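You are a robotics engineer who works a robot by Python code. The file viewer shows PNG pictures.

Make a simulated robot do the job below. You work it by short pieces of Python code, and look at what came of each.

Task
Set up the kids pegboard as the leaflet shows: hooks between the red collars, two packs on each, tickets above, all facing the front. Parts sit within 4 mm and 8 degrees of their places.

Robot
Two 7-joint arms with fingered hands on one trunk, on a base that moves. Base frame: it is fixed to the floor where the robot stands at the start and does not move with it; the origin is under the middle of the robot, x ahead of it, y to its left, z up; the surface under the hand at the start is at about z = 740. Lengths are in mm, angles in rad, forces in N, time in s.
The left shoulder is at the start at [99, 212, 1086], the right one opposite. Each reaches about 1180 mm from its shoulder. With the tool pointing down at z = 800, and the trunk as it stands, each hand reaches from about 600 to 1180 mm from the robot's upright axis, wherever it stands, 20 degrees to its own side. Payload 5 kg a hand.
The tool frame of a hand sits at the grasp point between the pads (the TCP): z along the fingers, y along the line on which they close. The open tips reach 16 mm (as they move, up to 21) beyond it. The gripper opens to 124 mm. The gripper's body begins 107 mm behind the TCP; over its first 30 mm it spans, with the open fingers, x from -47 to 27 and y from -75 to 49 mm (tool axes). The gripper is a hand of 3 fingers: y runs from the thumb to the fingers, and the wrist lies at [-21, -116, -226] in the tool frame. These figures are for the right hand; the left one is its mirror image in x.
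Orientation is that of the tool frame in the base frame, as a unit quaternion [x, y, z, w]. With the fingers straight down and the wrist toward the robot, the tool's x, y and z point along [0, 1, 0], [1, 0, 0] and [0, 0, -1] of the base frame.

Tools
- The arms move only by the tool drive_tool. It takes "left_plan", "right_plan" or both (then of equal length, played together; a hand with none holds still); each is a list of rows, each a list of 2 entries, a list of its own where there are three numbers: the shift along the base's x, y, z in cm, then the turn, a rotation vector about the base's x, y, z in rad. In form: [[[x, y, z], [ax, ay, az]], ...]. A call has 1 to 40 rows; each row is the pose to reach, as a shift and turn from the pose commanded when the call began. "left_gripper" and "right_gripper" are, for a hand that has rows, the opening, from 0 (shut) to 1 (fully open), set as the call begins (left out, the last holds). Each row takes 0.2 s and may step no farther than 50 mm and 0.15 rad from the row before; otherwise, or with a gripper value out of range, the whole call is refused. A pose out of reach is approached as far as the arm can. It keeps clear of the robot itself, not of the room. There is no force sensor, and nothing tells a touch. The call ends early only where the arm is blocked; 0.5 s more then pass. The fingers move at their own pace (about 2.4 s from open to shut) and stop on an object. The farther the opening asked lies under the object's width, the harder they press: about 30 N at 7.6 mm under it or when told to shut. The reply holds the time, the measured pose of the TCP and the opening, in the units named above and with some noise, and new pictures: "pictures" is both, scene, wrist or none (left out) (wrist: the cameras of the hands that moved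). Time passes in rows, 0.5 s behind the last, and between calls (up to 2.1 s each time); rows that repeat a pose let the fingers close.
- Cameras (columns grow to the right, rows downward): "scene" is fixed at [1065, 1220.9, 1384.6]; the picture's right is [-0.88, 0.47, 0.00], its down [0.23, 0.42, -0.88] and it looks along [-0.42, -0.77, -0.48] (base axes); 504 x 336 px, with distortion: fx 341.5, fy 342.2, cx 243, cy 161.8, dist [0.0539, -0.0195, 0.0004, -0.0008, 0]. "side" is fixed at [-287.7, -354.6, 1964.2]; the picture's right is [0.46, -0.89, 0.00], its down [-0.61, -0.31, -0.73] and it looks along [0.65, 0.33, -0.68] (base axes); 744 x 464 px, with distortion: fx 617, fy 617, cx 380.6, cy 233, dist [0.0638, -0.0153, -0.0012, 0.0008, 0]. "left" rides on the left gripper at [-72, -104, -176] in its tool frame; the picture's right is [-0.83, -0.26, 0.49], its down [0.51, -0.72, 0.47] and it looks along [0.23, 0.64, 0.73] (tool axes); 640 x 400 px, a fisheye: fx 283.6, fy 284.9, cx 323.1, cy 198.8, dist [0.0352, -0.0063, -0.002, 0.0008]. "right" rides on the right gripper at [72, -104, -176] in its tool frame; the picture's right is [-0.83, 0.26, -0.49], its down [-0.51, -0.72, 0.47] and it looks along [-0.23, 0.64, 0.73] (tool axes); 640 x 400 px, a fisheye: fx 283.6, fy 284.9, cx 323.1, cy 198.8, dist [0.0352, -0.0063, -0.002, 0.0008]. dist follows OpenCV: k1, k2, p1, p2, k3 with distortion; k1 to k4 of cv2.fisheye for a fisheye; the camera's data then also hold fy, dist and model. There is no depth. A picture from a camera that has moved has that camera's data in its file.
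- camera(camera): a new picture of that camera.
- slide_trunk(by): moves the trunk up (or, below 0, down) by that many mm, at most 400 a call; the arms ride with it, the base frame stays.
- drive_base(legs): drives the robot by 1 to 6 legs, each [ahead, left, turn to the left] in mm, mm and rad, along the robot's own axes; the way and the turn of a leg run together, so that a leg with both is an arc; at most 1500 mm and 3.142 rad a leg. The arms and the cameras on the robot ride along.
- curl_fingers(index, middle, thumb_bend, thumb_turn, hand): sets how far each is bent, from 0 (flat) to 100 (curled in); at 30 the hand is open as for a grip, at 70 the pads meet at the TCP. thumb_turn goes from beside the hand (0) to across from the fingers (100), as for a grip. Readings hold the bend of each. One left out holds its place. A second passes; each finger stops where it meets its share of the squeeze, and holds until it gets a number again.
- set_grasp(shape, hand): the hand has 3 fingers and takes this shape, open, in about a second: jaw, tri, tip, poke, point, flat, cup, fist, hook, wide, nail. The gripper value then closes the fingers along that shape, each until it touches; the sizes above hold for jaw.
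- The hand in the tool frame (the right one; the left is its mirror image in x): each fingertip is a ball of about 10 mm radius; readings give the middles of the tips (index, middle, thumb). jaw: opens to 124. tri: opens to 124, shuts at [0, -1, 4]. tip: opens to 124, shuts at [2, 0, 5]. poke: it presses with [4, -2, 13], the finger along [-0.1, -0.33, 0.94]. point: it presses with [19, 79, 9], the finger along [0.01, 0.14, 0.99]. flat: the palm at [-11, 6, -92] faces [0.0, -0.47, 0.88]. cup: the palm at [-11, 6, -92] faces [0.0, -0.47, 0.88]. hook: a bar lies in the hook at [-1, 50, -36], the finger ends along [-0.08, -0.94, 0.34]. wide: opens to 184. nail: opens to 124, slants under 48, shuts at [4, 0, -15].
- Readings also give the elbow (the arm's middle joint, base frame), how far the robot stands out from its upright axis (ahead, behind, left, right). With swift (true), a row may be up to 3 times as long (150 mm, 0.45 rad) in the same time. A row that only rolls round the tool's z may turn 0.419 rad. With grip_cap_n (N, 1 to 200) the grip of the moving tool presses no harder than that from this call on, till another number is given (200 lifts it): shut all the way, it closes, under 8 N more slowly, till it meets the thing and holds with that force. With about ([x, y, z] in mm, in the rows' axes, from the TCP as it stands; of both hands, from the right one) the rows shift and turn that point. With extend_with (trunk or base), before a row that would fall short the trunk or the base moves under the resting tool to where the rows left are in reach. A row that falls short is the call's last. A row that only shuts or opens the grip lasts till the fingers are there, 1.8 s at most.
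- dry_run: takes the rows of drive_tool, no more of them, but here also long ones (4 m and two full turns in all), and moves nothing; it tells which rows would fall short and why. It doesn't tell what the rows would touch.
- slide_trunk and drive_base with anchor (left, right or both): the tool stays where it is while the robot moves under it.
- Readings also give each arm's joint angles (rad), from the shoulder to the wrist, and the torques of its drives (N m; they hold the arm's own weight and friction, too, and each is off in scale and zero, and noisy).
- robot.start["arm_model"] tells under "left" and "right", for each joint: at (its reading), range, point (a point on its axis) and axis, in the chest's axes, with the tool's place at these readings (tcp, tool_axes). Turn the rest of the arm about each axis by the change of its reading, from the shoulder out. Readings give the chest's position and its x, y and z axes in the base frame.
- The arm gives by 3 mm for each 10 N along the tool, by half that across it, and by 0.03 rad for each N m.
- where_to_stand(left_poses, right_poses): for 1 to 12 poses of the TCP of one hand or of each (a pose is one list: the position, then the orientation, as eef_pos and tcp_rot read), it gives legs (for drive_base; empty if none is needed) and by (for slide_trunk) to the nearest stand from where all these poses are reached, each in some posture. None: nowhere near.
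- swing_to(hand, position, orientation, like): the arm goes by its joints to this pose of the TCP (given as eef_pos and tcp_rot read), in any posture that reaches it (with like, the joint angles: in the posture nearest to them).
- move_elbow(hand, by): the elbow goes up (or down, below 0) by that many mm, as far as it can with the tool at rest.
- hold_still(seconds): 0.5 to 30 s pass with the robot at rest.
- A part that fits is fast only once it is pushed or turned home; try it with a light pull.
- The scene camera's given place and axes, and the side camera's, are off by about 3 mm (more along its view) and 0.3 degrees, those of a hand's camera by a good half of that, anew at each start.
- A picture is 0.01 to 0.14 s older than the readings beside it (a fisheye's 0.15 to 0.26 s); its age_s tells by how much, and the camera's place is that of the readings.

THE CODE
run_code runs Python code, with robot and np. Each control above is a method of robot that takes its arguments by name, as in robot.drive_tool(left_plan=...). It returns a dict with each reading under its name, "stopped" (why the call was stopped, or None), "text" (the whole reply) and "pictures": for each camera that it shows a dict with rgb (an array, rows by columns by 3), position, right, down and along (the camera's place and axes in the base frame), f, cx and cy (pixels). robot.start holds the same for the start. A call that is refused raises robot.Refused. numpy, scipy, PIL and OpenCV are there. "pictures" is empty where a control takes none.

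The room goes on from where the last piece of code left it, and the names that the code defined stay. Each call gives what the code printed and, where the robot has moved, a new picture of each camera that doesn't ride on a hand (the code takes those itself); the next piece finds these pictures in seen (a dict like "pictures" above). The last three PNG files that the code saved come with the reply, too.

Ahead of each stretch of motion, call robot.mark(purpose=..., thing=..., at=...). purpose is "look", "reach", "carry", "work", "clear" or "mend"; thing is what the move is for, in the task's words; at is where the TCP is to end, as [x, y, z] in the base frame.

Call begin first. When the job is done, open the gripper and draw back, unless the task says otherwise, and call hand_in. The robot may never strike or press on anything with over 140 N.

Request:
begin()

```text
The code runs in /workdir/runs/start0.
time: 0.0
left_eef_pos: [678.1, 517.4, 1210.8]
left_tcp_rot: [0.707, 0.707, 0.0, 0.0]
left_opening: 123.4
left_shape: jaw
left_bend: [30.0, 30.0, 30.0, 97.0]
left_fingertips: [[-9.2, 70.8, 3.9], [16.4, 71.6, 5.6], [-0.5, -72.3, 1.9]]
left_joint angles: [1.944, 1.045, -0.311, 1.686, 1.176, -2.011, 0.281]
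left_joint torques: [29.53, 8.31, 12.47, 5.06, -0.23, 1.4, 0.1]
left_elbow: [351.5, 618.8, 1056.2]
right_eef_pos: [696.9, -107.3, 1128.2]
right_tcp_rot: [0.706, 0.708, -0.001, 0.001]
right_opening: 123.4
right_shape: jaw
right_bend: [30.0, 30.0, 30.0, 97.0]
right_fingertips: [[9.4, 71.2, 3.8], [-15.5, 72.2, 5.0], [0.1, -71.9, 2.1]]
right_joint angles: [2.124, 0.621, -0.833, 2.004, 1.117, -2.011, 1.061]
right_joint torques: [27.35, 0.99, 12.58, -0.67, -0.2, 0.02, -0.11]
right_elbow: [505.4, -470.5, 1077.2]
trunk travel left (down, up): [-275.0, 288.0]
robot x, y, heading: [-2.4, -1.5, -0.002]
stands out: [792.0, 297.0, 709.0, 562.0]
chest position: [83.1, -0.3, 1098.4]
chest axes: [[0.8074, 0.0, -0.59], [0.0, 1.0, 0.0], [0.59, 0.0, 0.8074]]
at 0 s; pictures: scene, side
```

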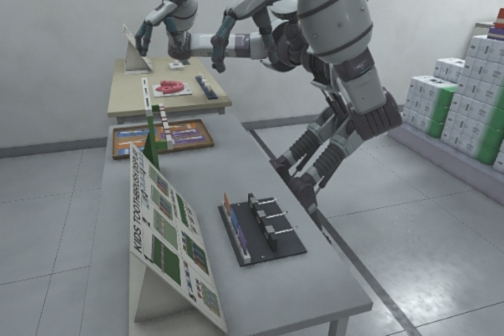

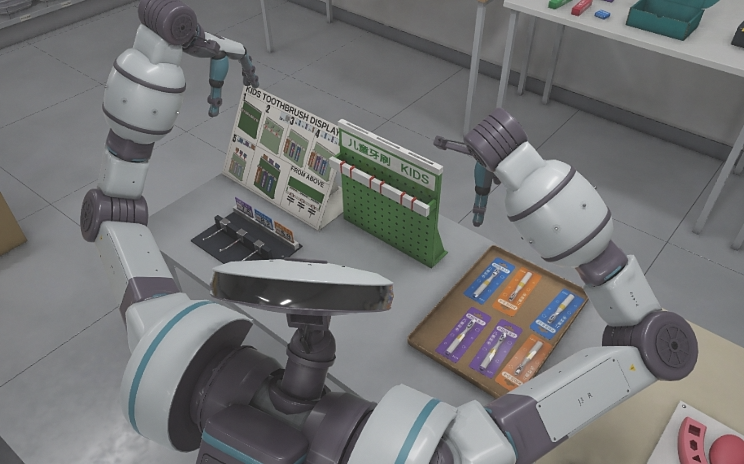

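```python
import numpy as np, cv2, os, json
from PIL import Image
print(os.getcwd())
print(robot.start.keys())
P={}
for c in ['scene','side','left','right']:
    r=robot.camera(camera=c)
    p=r['pictures'][c]
    P[c]=p
    print(c,{k:(v if k!='rgb' else v.shape) for k,v in p.items()})
    Image.fromarray(p['rgb']).save(f'{c}0.png')
def up(img,box,s,name):
    im=Image.fromarray(img).crop(box)
    im=im.resize((im.width*s,im.height*s),Image.LANCZOS); im.save(name)
up(P['side']['rgb'],(180,70,460,280),5,'a.png')
up(P['left']['rgb'],(0,0,640,400),2,'b.png')
up(P['right']['rgb'],(0,0,640,400),2,'c.png')
print(robot.start['arm_model'])
```

```text
/workdir/runs/start0
dict_keys(['stopped', 'text', 'time', 'left_eef_pos', 'left_tcp_rot', 'left_opening', 'left_shape', 'left_bend', 'left_fingertips', 'left_joint angles', 'left_joint torques', 'left_elbow', 'right_eef_pos', 'right_tcp_rot', 'right_opening', 'right_shape', 'right_bend', 'right_fingertips', 'right_joint angles', 'right_joint torques', 'right_elbow', 'trunk travel left (down, up)', 'robot x, y, heading', 'stands out', 'chest position', 'chest axes', 'pictures', 'arm_model'])
scene {'position': array([1065. , 1220.9, 1384.6]), 'right': array([-0.8804,  0.4742,  0.    ]), 'down': array([ 0.2258,  0.4192, -0.8793]), 'along': array([-0.417 , -0.7742, -0.4762]), 'f': 341.5, 'cx': 243.0, 'cy': 161.8, 'fy': 342.2, 'dist': array([ 0.0539, -0.0195,  0.0004, -0.0008,  0.    ]), 'model': 'radial', 'age_s': 0.084, 'rgb': (336, 504, 3)}
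side {'position': array([-287.7, -354.6, 1964.2]), 'right': array([ 0.457 , -0.8895,  0.    ]), 'down': array([-0.609 , -0.3129, -0.7289]), 'along': array([ 0.6483,  0.3331, -0.6846]), 'f': 617.0, 'cx': 380.6, 'cy': 233.0, 'fy': 617.0, 'dist': array([ 0.0638, -0.0153, -0.0012,  0.0008,  0.    ]), 'model': 'radial', 'age_s': 0.046, 'rgb': (464, 744, 3)}
left {'position': array([ 573.9,  445.5, 1386.7]), 'right': array([-0.2617, -0.8303, -0.4921]), 'down': array([-0.7212,  0.507 , -0.472 ]), 'along': array([ 0.6414,  0.2313, -0.7314]), 'f': 283.6, 'cx': 323.1, 'cy': 198.8, 'fy': 284.9, 'dist': array([ 0.0352, -0.0063, -0.002 ,  0.0008]), 'model': 'fisheye', 'age_s': 0.231, 'rgb': (400, 640, 3)}
right {'position': array([ 591.8,  -35.7, 1305.2]), 'right': array([ 0.2613, -0.8305,  0.4919]), 'down': array([-0.7221, -0.5064, -0.4714]), 'along': array([ 0.6406, -0.2321, -0.732 ]), 'f': 283.6, 'cx': 323.1, 'cy': 198.8, 'fy': 284.9, 'dist': array([ 0.0352, -0.0063, -0.002 ,  0.0008]), 'model': 'fisheye', 'age_s': 0.195, 'rgb': (400, 640, 3)}
{'left': {'at': [1.94447, 1.04563, -0.3098, 1.68564, 1.17705, -2.0101, 0.28117], 'range': [[-1.15192, 2.96706], [-0.40143, 2.56563], [-2.56563, 2.56563], [0.03491, 2.51327], [-2.86234, 2.86234], [-2.00713, 2.00713], [-3.00197, 3.00197]], 'point': [[20.0, 127.9, 0.0], [20.0, 211.7, 0.0], [87.0, 335.9, 26.3], [239.6, 620.2, 122.9], [234.0, 614.9, 268.5], [187.4, 539.5, 555.4], [240.1, 539.5, 539.5]], 'axis': [[0.0, -1.0, 0.0], [-0.3651, 0.0, 0.931], [-0.4668, -0.8652, -0.1831], [0.8784, -0.4775, 0.017], [0.155, 0.251, -0.9555], [-0.0804, -0.9608, -0.2654], [-0.9571, 0.0, 0.2898]], 'slides': [False, False, False, False, False, False, False], 'tcp': [414.0, 518.2, 441.6], 'tool_axes': [[0.0, 1.0, -0.0001], [0.8075, 0.0001, 0.5899], [0.5899, -0.0001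, -0.8075]]}, 'right': {'at': [2.12319, 0.62169, -0.83182, 2.00434, 1.11719, -2.0101, 1.06081], 'range': [[-1.15192, 2.96706], [-0.40143, 2.56563], [-2.56563, 2.56563], [0.03491, 2.51327], [-2.86234, 2.86234], [-2.00713, 2.00713], [-3.00197, 3.00197]], 'point': [[20.0, -128.0, 0.0], [20.0, -211.7, 0.0], [119.3, -295.3, 61.2], [351.5, -468.8, 232.8], [334.8, -367.1, 335.9], [251.1, -129.9, 499.9], [303.7, -129.9, 484.0]], 'axis': [[0.0, -1.0, 0.0], [0.5248, 0.0, -0.8512], [0.692, -0.5824, 0.4266], [-0.7218, -0.5475, 0.4234], [-0.2789, 0.7899, 0.5461], [0.253, -0.4882, 0.8353], [0.9571, 0.0, -0.2899]], 'slides': [False, False, False, False, False, False, False], 'tcp': [477.6, -108.5, 386.1], 'tool_axes': [[0.0001, 1.0, 0.0001], [0.8075, -0.0001, 0.5899], [0.5899, 0.0, -0.8075]]}}
at 0 s; pictures: a.png, b.png, c.png
```

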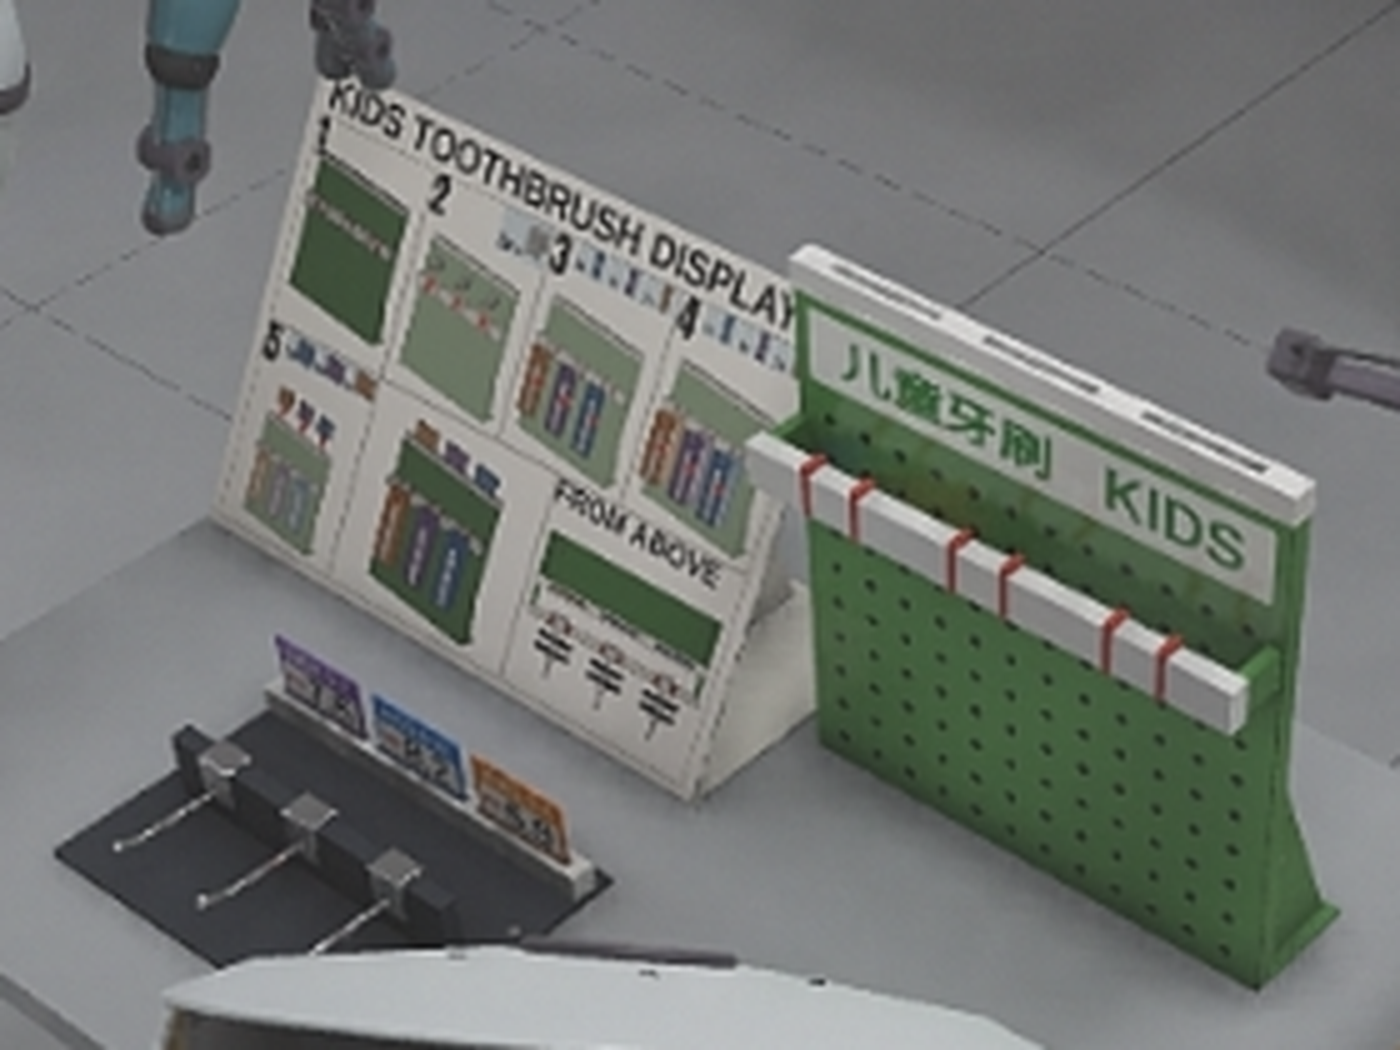

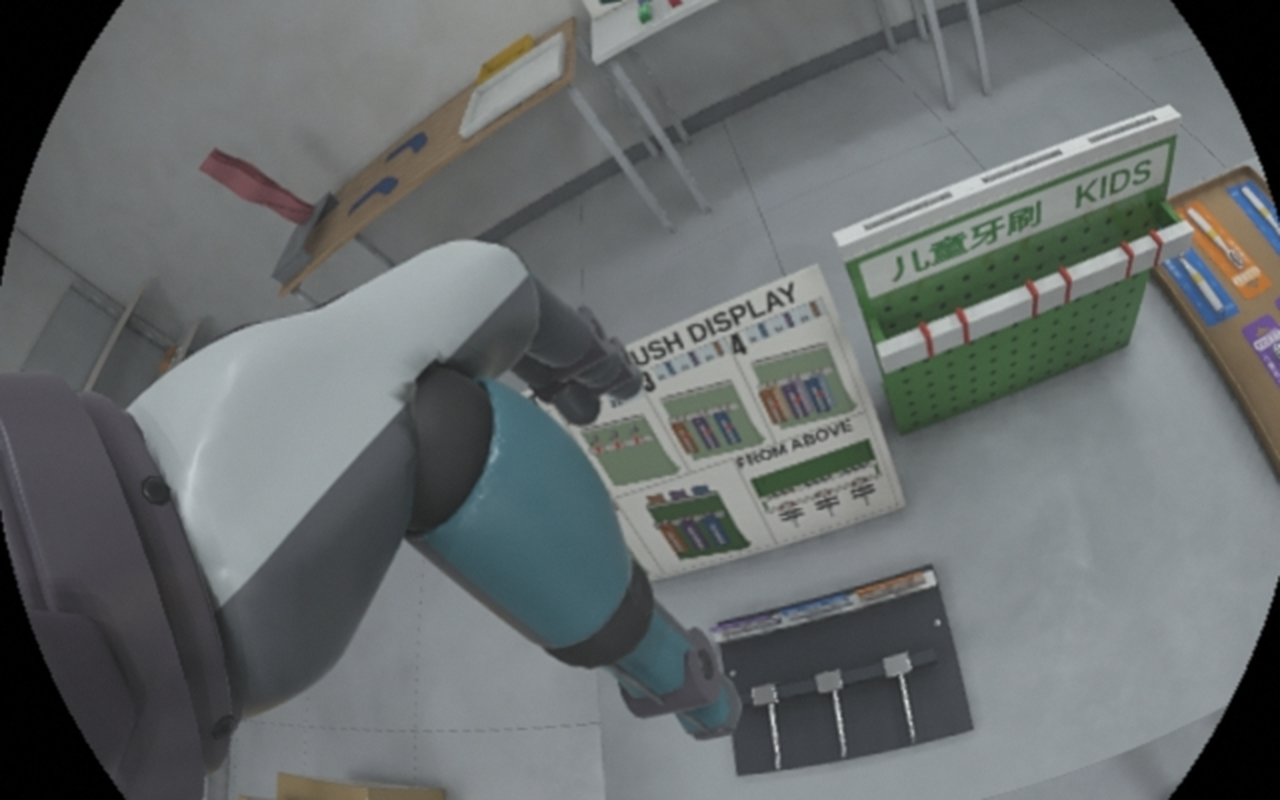

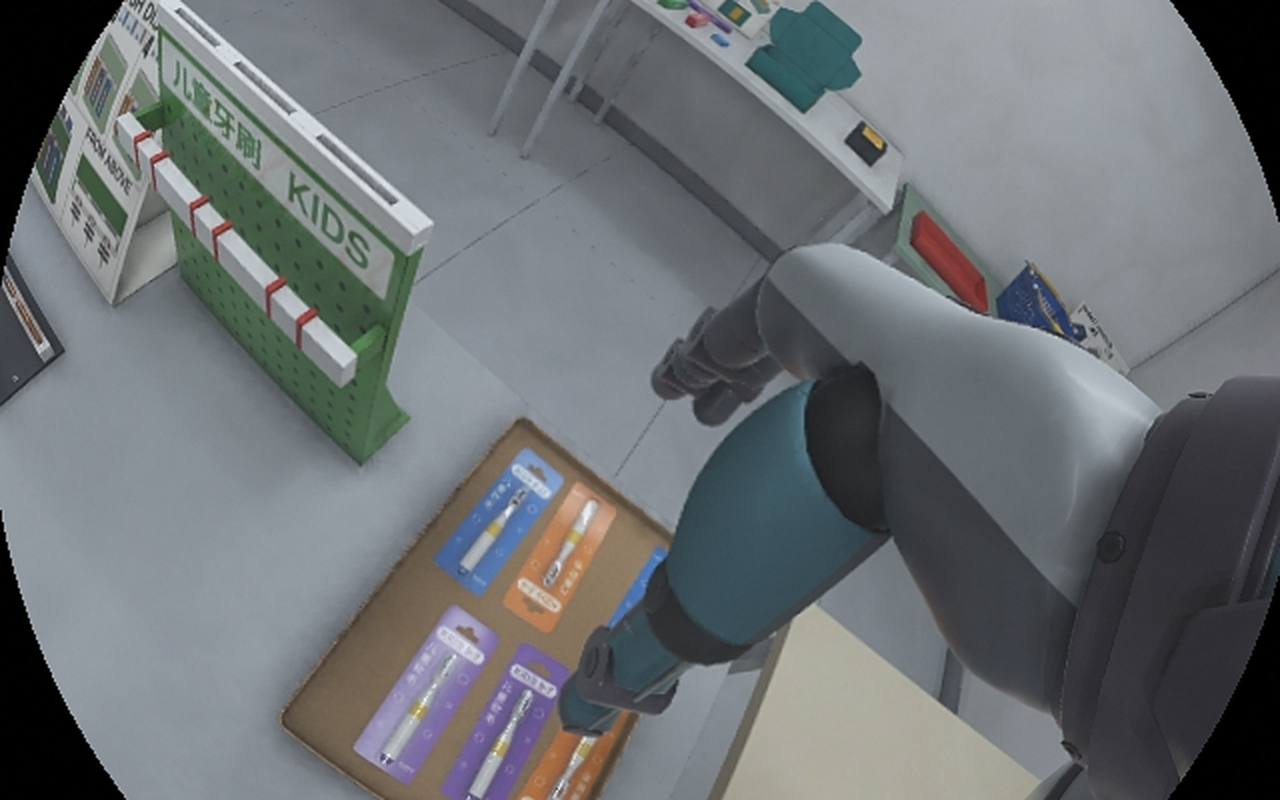

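```python
from scipy.spatial.transform import Rotation as Rot
from scipy.optimize import least_squares
def grab(c,n=6):
    ims=[];ps=[]
    for i in range(n):
        p=robot.camera(camera=c)['pictures'][c]; ims.append(p['rgb'].astype(np.float32)); ps.append(p)
    q=dict(ps[-1]); q['rgb']=np.clip(np.mean(ims,0)+.5,0,255).astype(np.uint8)
    for k in ['position','right','down','along']: q[k]=np.mean([p[k] for p in ps],0)
    return q
def camR(p):
    R=np.array([p['right'],p['down'],p['along']]); u,s,vt=np.linalg.svd(R); return u@vt
def proj(p,X):
    X=np.atleast_2d(np.array(X,float)); c=(X-p['position'])@camR(p).T
    d=p['dist']
    if p['model']=='fisheye':
        r=np.hypot(c[:,0],c[:,1])+1e-12; th=np.arctan2(r,c[:,2])
        td=th*(1+d[0]*th**2+d[1]*th**4+d[2]*th**6+d[3]*th**8)
        x=c[:,0]/r*td;y=c[:,1]/r*td
    else:
        a=c[:,0]/c[:,2];b=c[:,1]/c[:,2];r2=a*a+b*b;k=1+d[0]*r2+d[1]*r2**2+d[4]*r2**3
        x=a*k+2*d[2]*a*b+d[3]*(r2+2*a*a);y=b*k+d[2]*(r2+2*b*b)+2*d[3]*a*b
    return np.c_[x*p['f']+p['cx'],y*p['fy']+p['cy']]
def ray(p,uv):
    x=(uv[0]-p['cx'])/p['f'];y=(uv[1]-p['cy'])/p['fy'];d=p['dist']
    if p['model']=='fisheye':
        td=np.hypot(x,y)+1e-12;th=td
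        for i in range(20): th=td/(1+d[0]*th**2+d[1]*th**4+d[2]*th**6+d[3]*th**8)
        v=np.array([x/td*np.sin(th),y/td*np.sin(th),np.cos(th)])
    else:
        a,b=x,y
        for i in range(20):
            r2=a*a+b*b;k=1+d[0]*r2+d[1]*r2**2+d[4]*r2**3
            a=(x-2*d[2]*a*b-d[3]*(r2+2*a*a))/k;b=(y-d[2]*(r2+2*b*b)-2*d[3]*a*b)/k
        v=np.array([a,b,1.]);v/=np.linalg.norm(v)
    return camR(p).T@v
def onz(p,uv,z):
    v=ray(p,uv);return p['position']+v*(z-p['position'][2])/v[2]
def onplane(p,uv,p0,n):
    v=ray(p,uv);return p['position']+v*np.dot(np.array(p0)-p['position'],n)/np.dot(v,n)
def tri(*obs):
    A=np.zeros((3,3));b=np.zeros(3)
    for p,uv in obs:
        v=ray(p,uv);M=np.eye(3)-np.outer(v,v);A+=M;b+=M@p['position']
    X=np.linalg.solve(A,b)
    return X.round(1),[np.round(proj(p,X)[0]-uv,1).tolist() for p,uv in obs]
def zoom(p,box,s,name,pts=None,step=None,lines=None,gamma=1):
    img=p['rgb'] if isinstance(p,dict) else p
    x0,y0,x1,y1=[int(v) for v in box]
    im=np.array(Image.fromarray(img).crop((x0,y0,x1,y1)).resize(((x1-x0)*s,(y1-y0)*s),Image.BICUBIC))
    if gamma!=1: im=(255*(im/255.)**gamma).astype(np.uint8)
    im=np.ascontiguousarray(im)
    T=lambda u,v:(int(round((u-x0+.5)*s-.5)),int(round((v-y0+.5)*s-.5)))
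    step=step or (10 if s>=6 else 20)
    for u in range((x0//step+1)*step,x1,step):
        a=T(u,y0)[0];cv2.line(im,(a,0),(a,8),(255,255,0),1);cv2.putText(im,str(u),(a-12,20),0,.4,(255,255,0),1)
    for v in range((y0//step+1)*step,y1,step):
        a=T(x0,v)[1];cv2.line(im,(0,a),(8,a),(255,255,0),1);cv2.putText(im,str(v),(10,a+4),0,.4,(255,255,0),1)
    if pts is not None:
        for u,v in pts: cv2.drawMarker(im,T(u,v),(255,0,255),cv2.MARKER_CROSS,9,1)
    if lines is not None:
        for L in lines:
            cv2.polylines(im,[np.array([T(u,v) for u,v in L],np.int32)],False,(0,255,255),1,cv2.LINE_AA)
    Image.fromarray(im).save(name)
def rect(p,o,ex,ey,w,h,s,name=None):
    # rectified view of a plane; o top-left corner
    a,b=np.meshgrid(np.arange(int(w*s))/s,np.arange(int(h*s))/s)
    X=np.array(o)+a[...,None]*np.array(ex)+b[...,None]*np.array(ey)
    uv=proj(p,X.reshape(-1,3)).reshape(a.shape+(2,)).astype(np.float32)
    im=cv2.remap(p['rgb'],uv[...,0],uv[...,1],cv2.INTER_CUBIC)
    if name: Image.fromarray(im).save(name)
    return im
P0={c:grab(c,8) for c in ['scene','side','left','right']}
zoom(P0['side'],(210,80,350,235),8,'a.png')
zoom(P0['left'],(280,120,500,400),5,'b.png')
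zoom(P0['scene'],(110,130,320,336),6,'c.png')
```

```text
at 0 s; pictures: a.png, b.png, c.png
```

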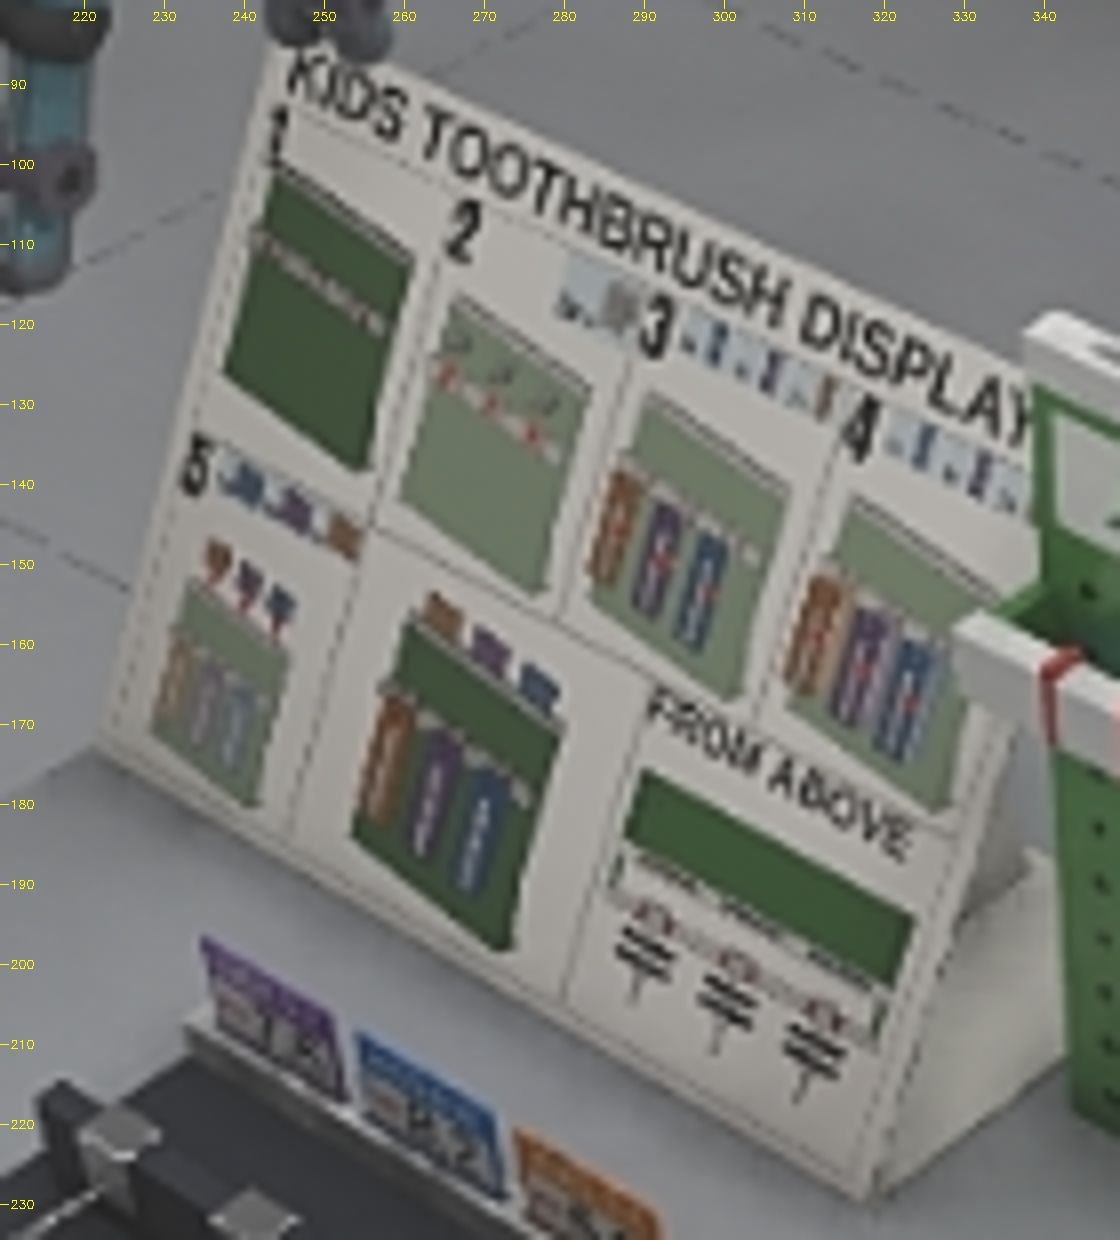

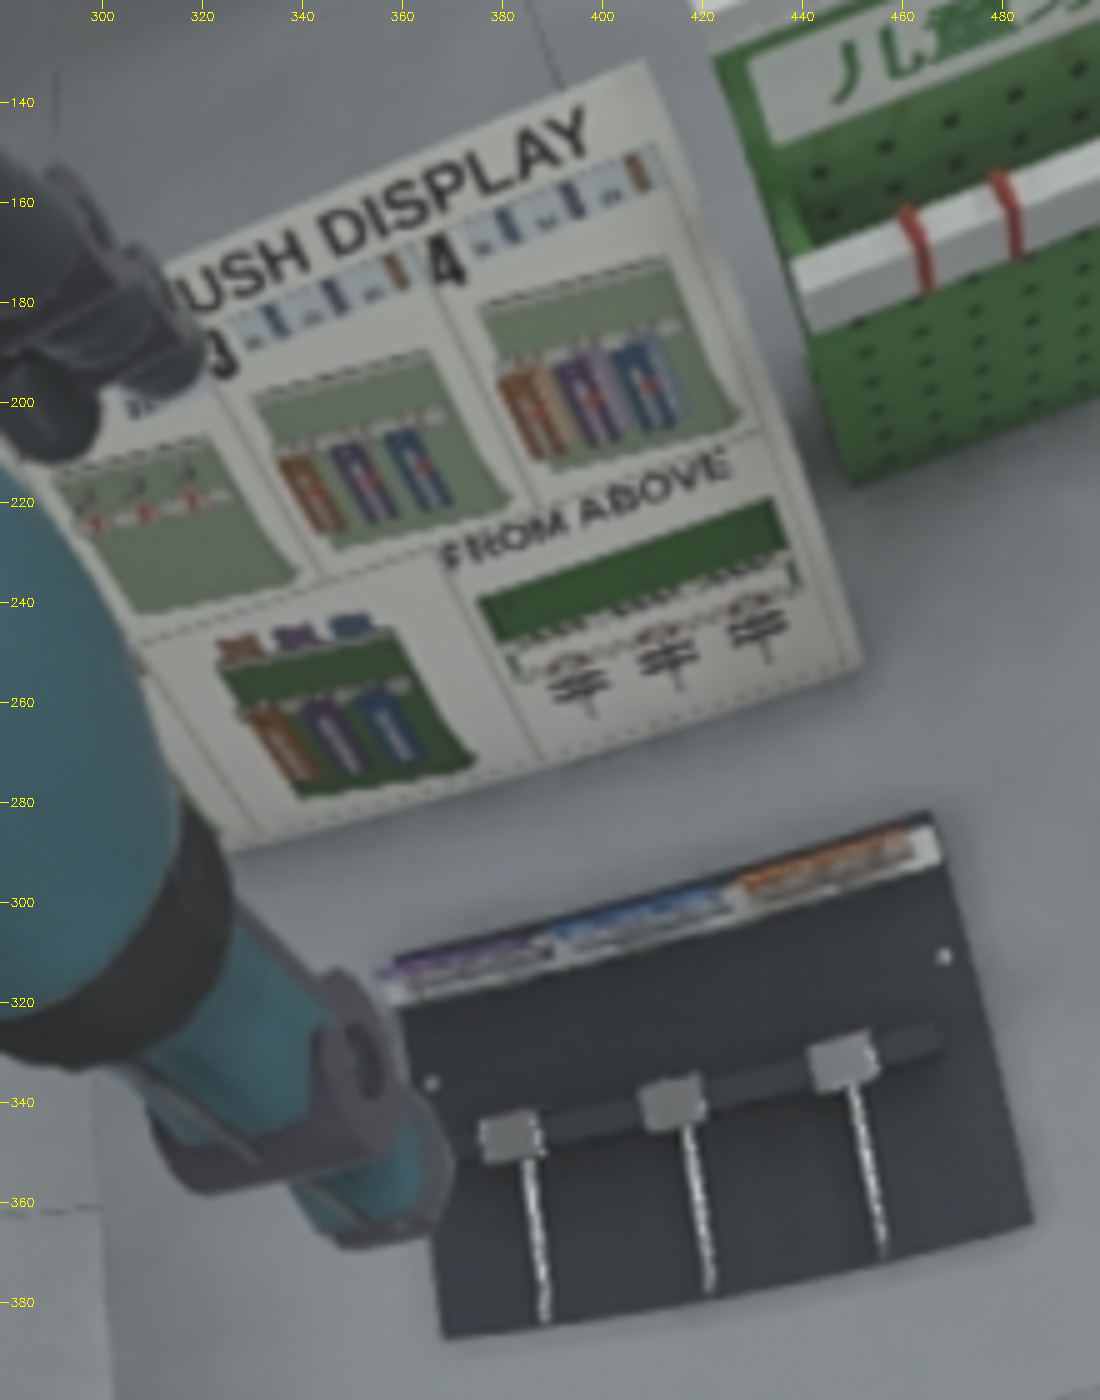

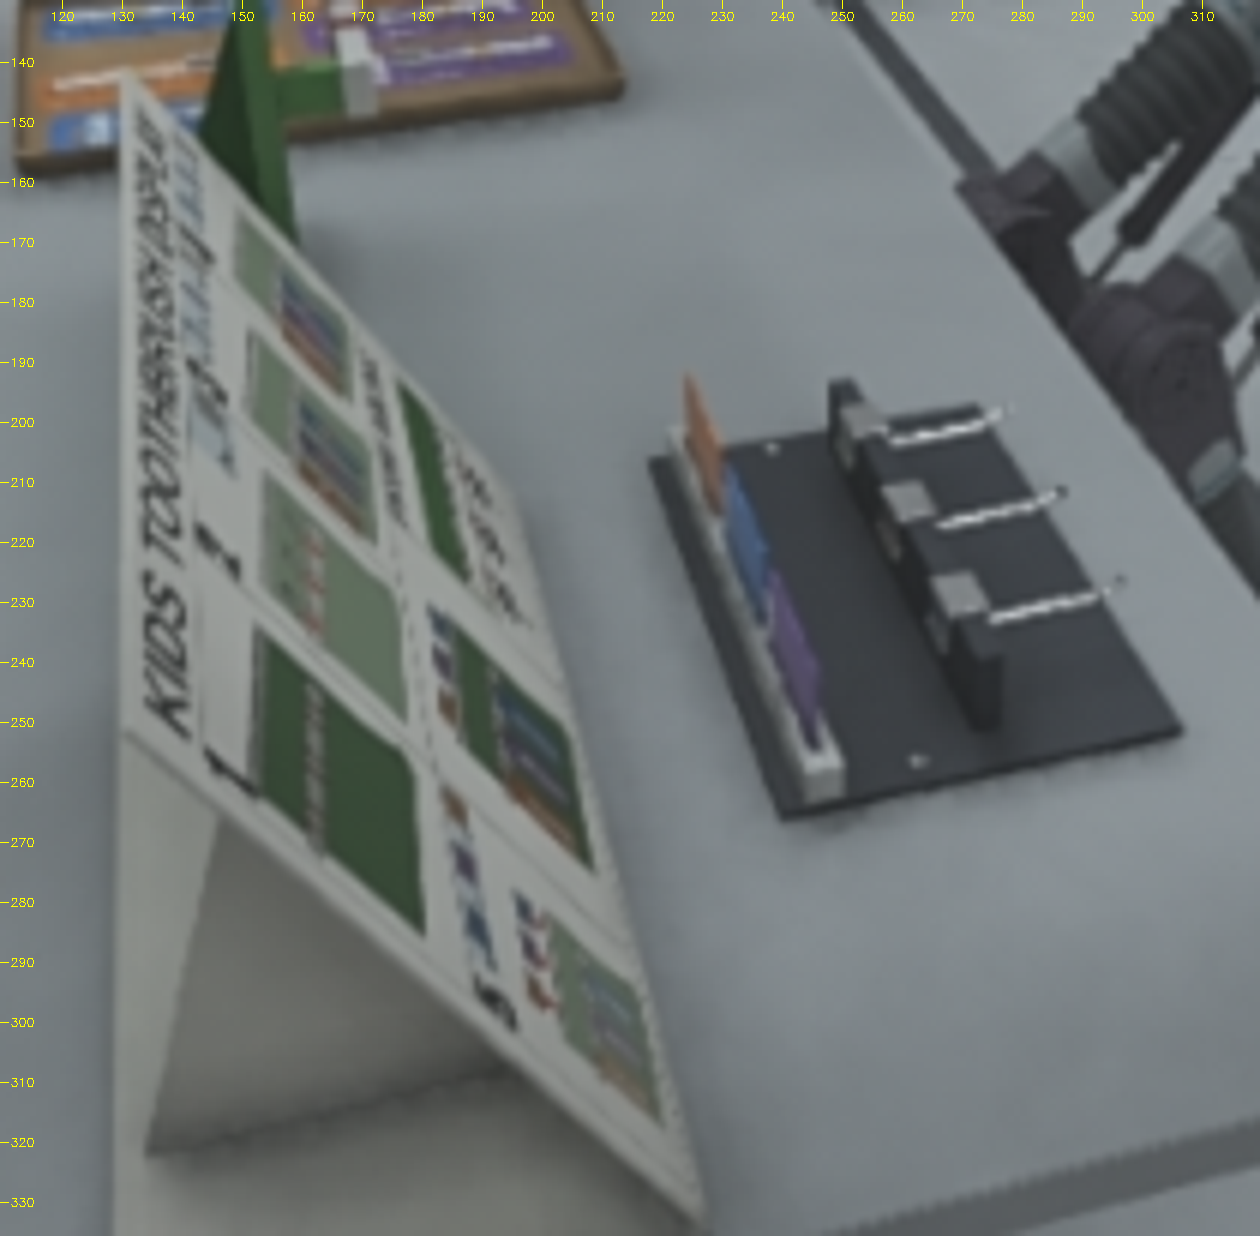

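```python
zoom(P0['side'],(320,110,460,275),8,'a.png')
zoom(P0['left'],(405,45,605,225),6,'b.png')
zoom(P0['right'],(50,0,230,240),5,'c.png',step=10)
```

```text
at 0 s; pictures: a.png, b.png, c.png
```

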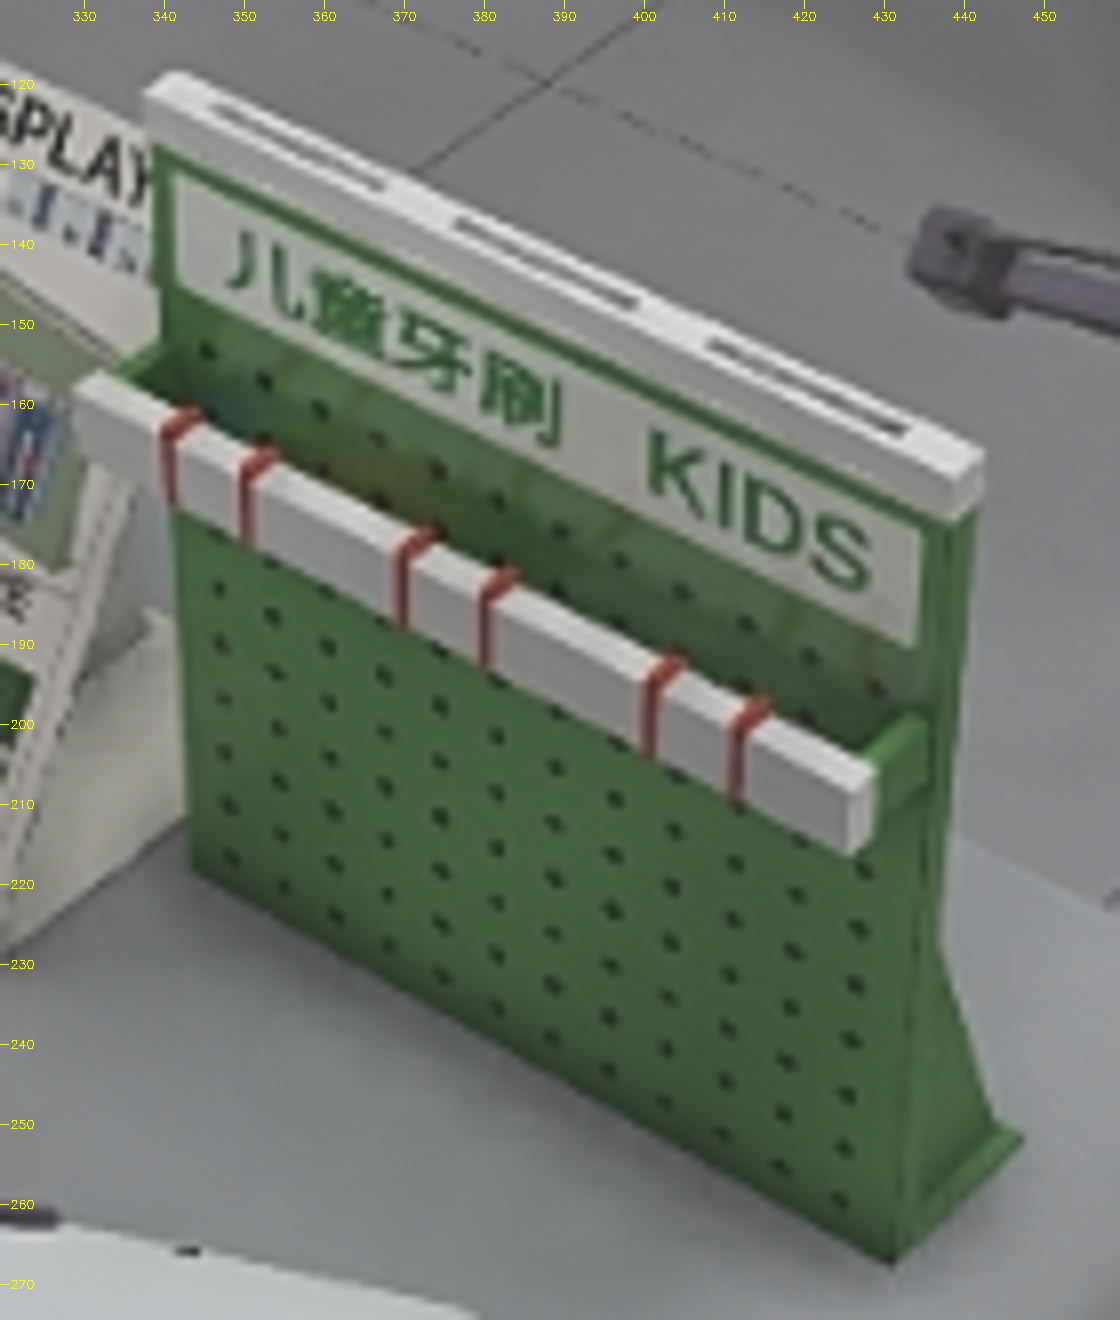

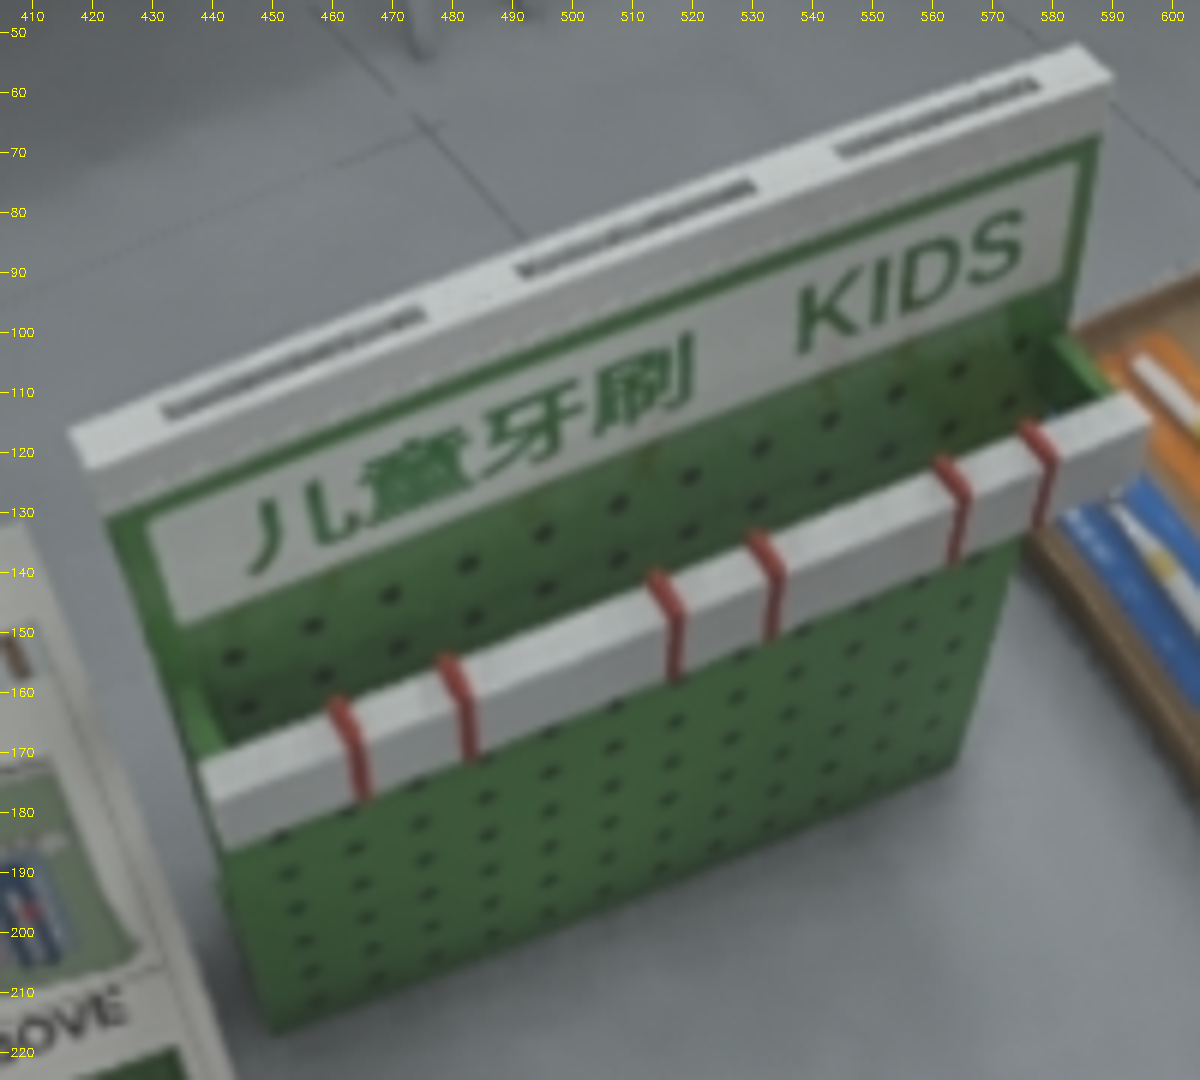

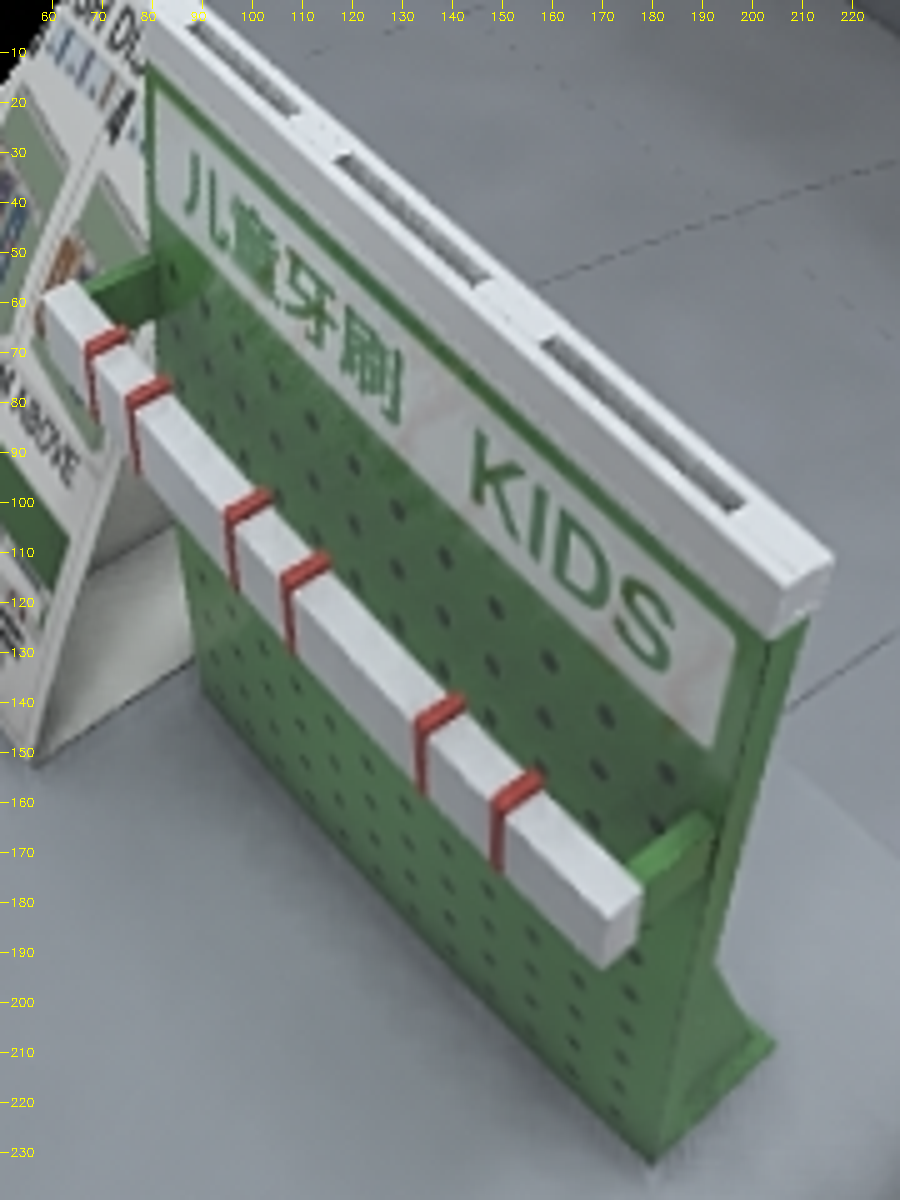

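```python
zoom(P0['side'],(400,235,600,405),6,'a.png')
zoom(P0['right'],(130,200,350,400),6,'b.png')
zoom(P0['side'],(185,185,315,275),10,'c.png',step=10)
```

```text
at 0 s; pictures: a.png, b.png, c.png
```

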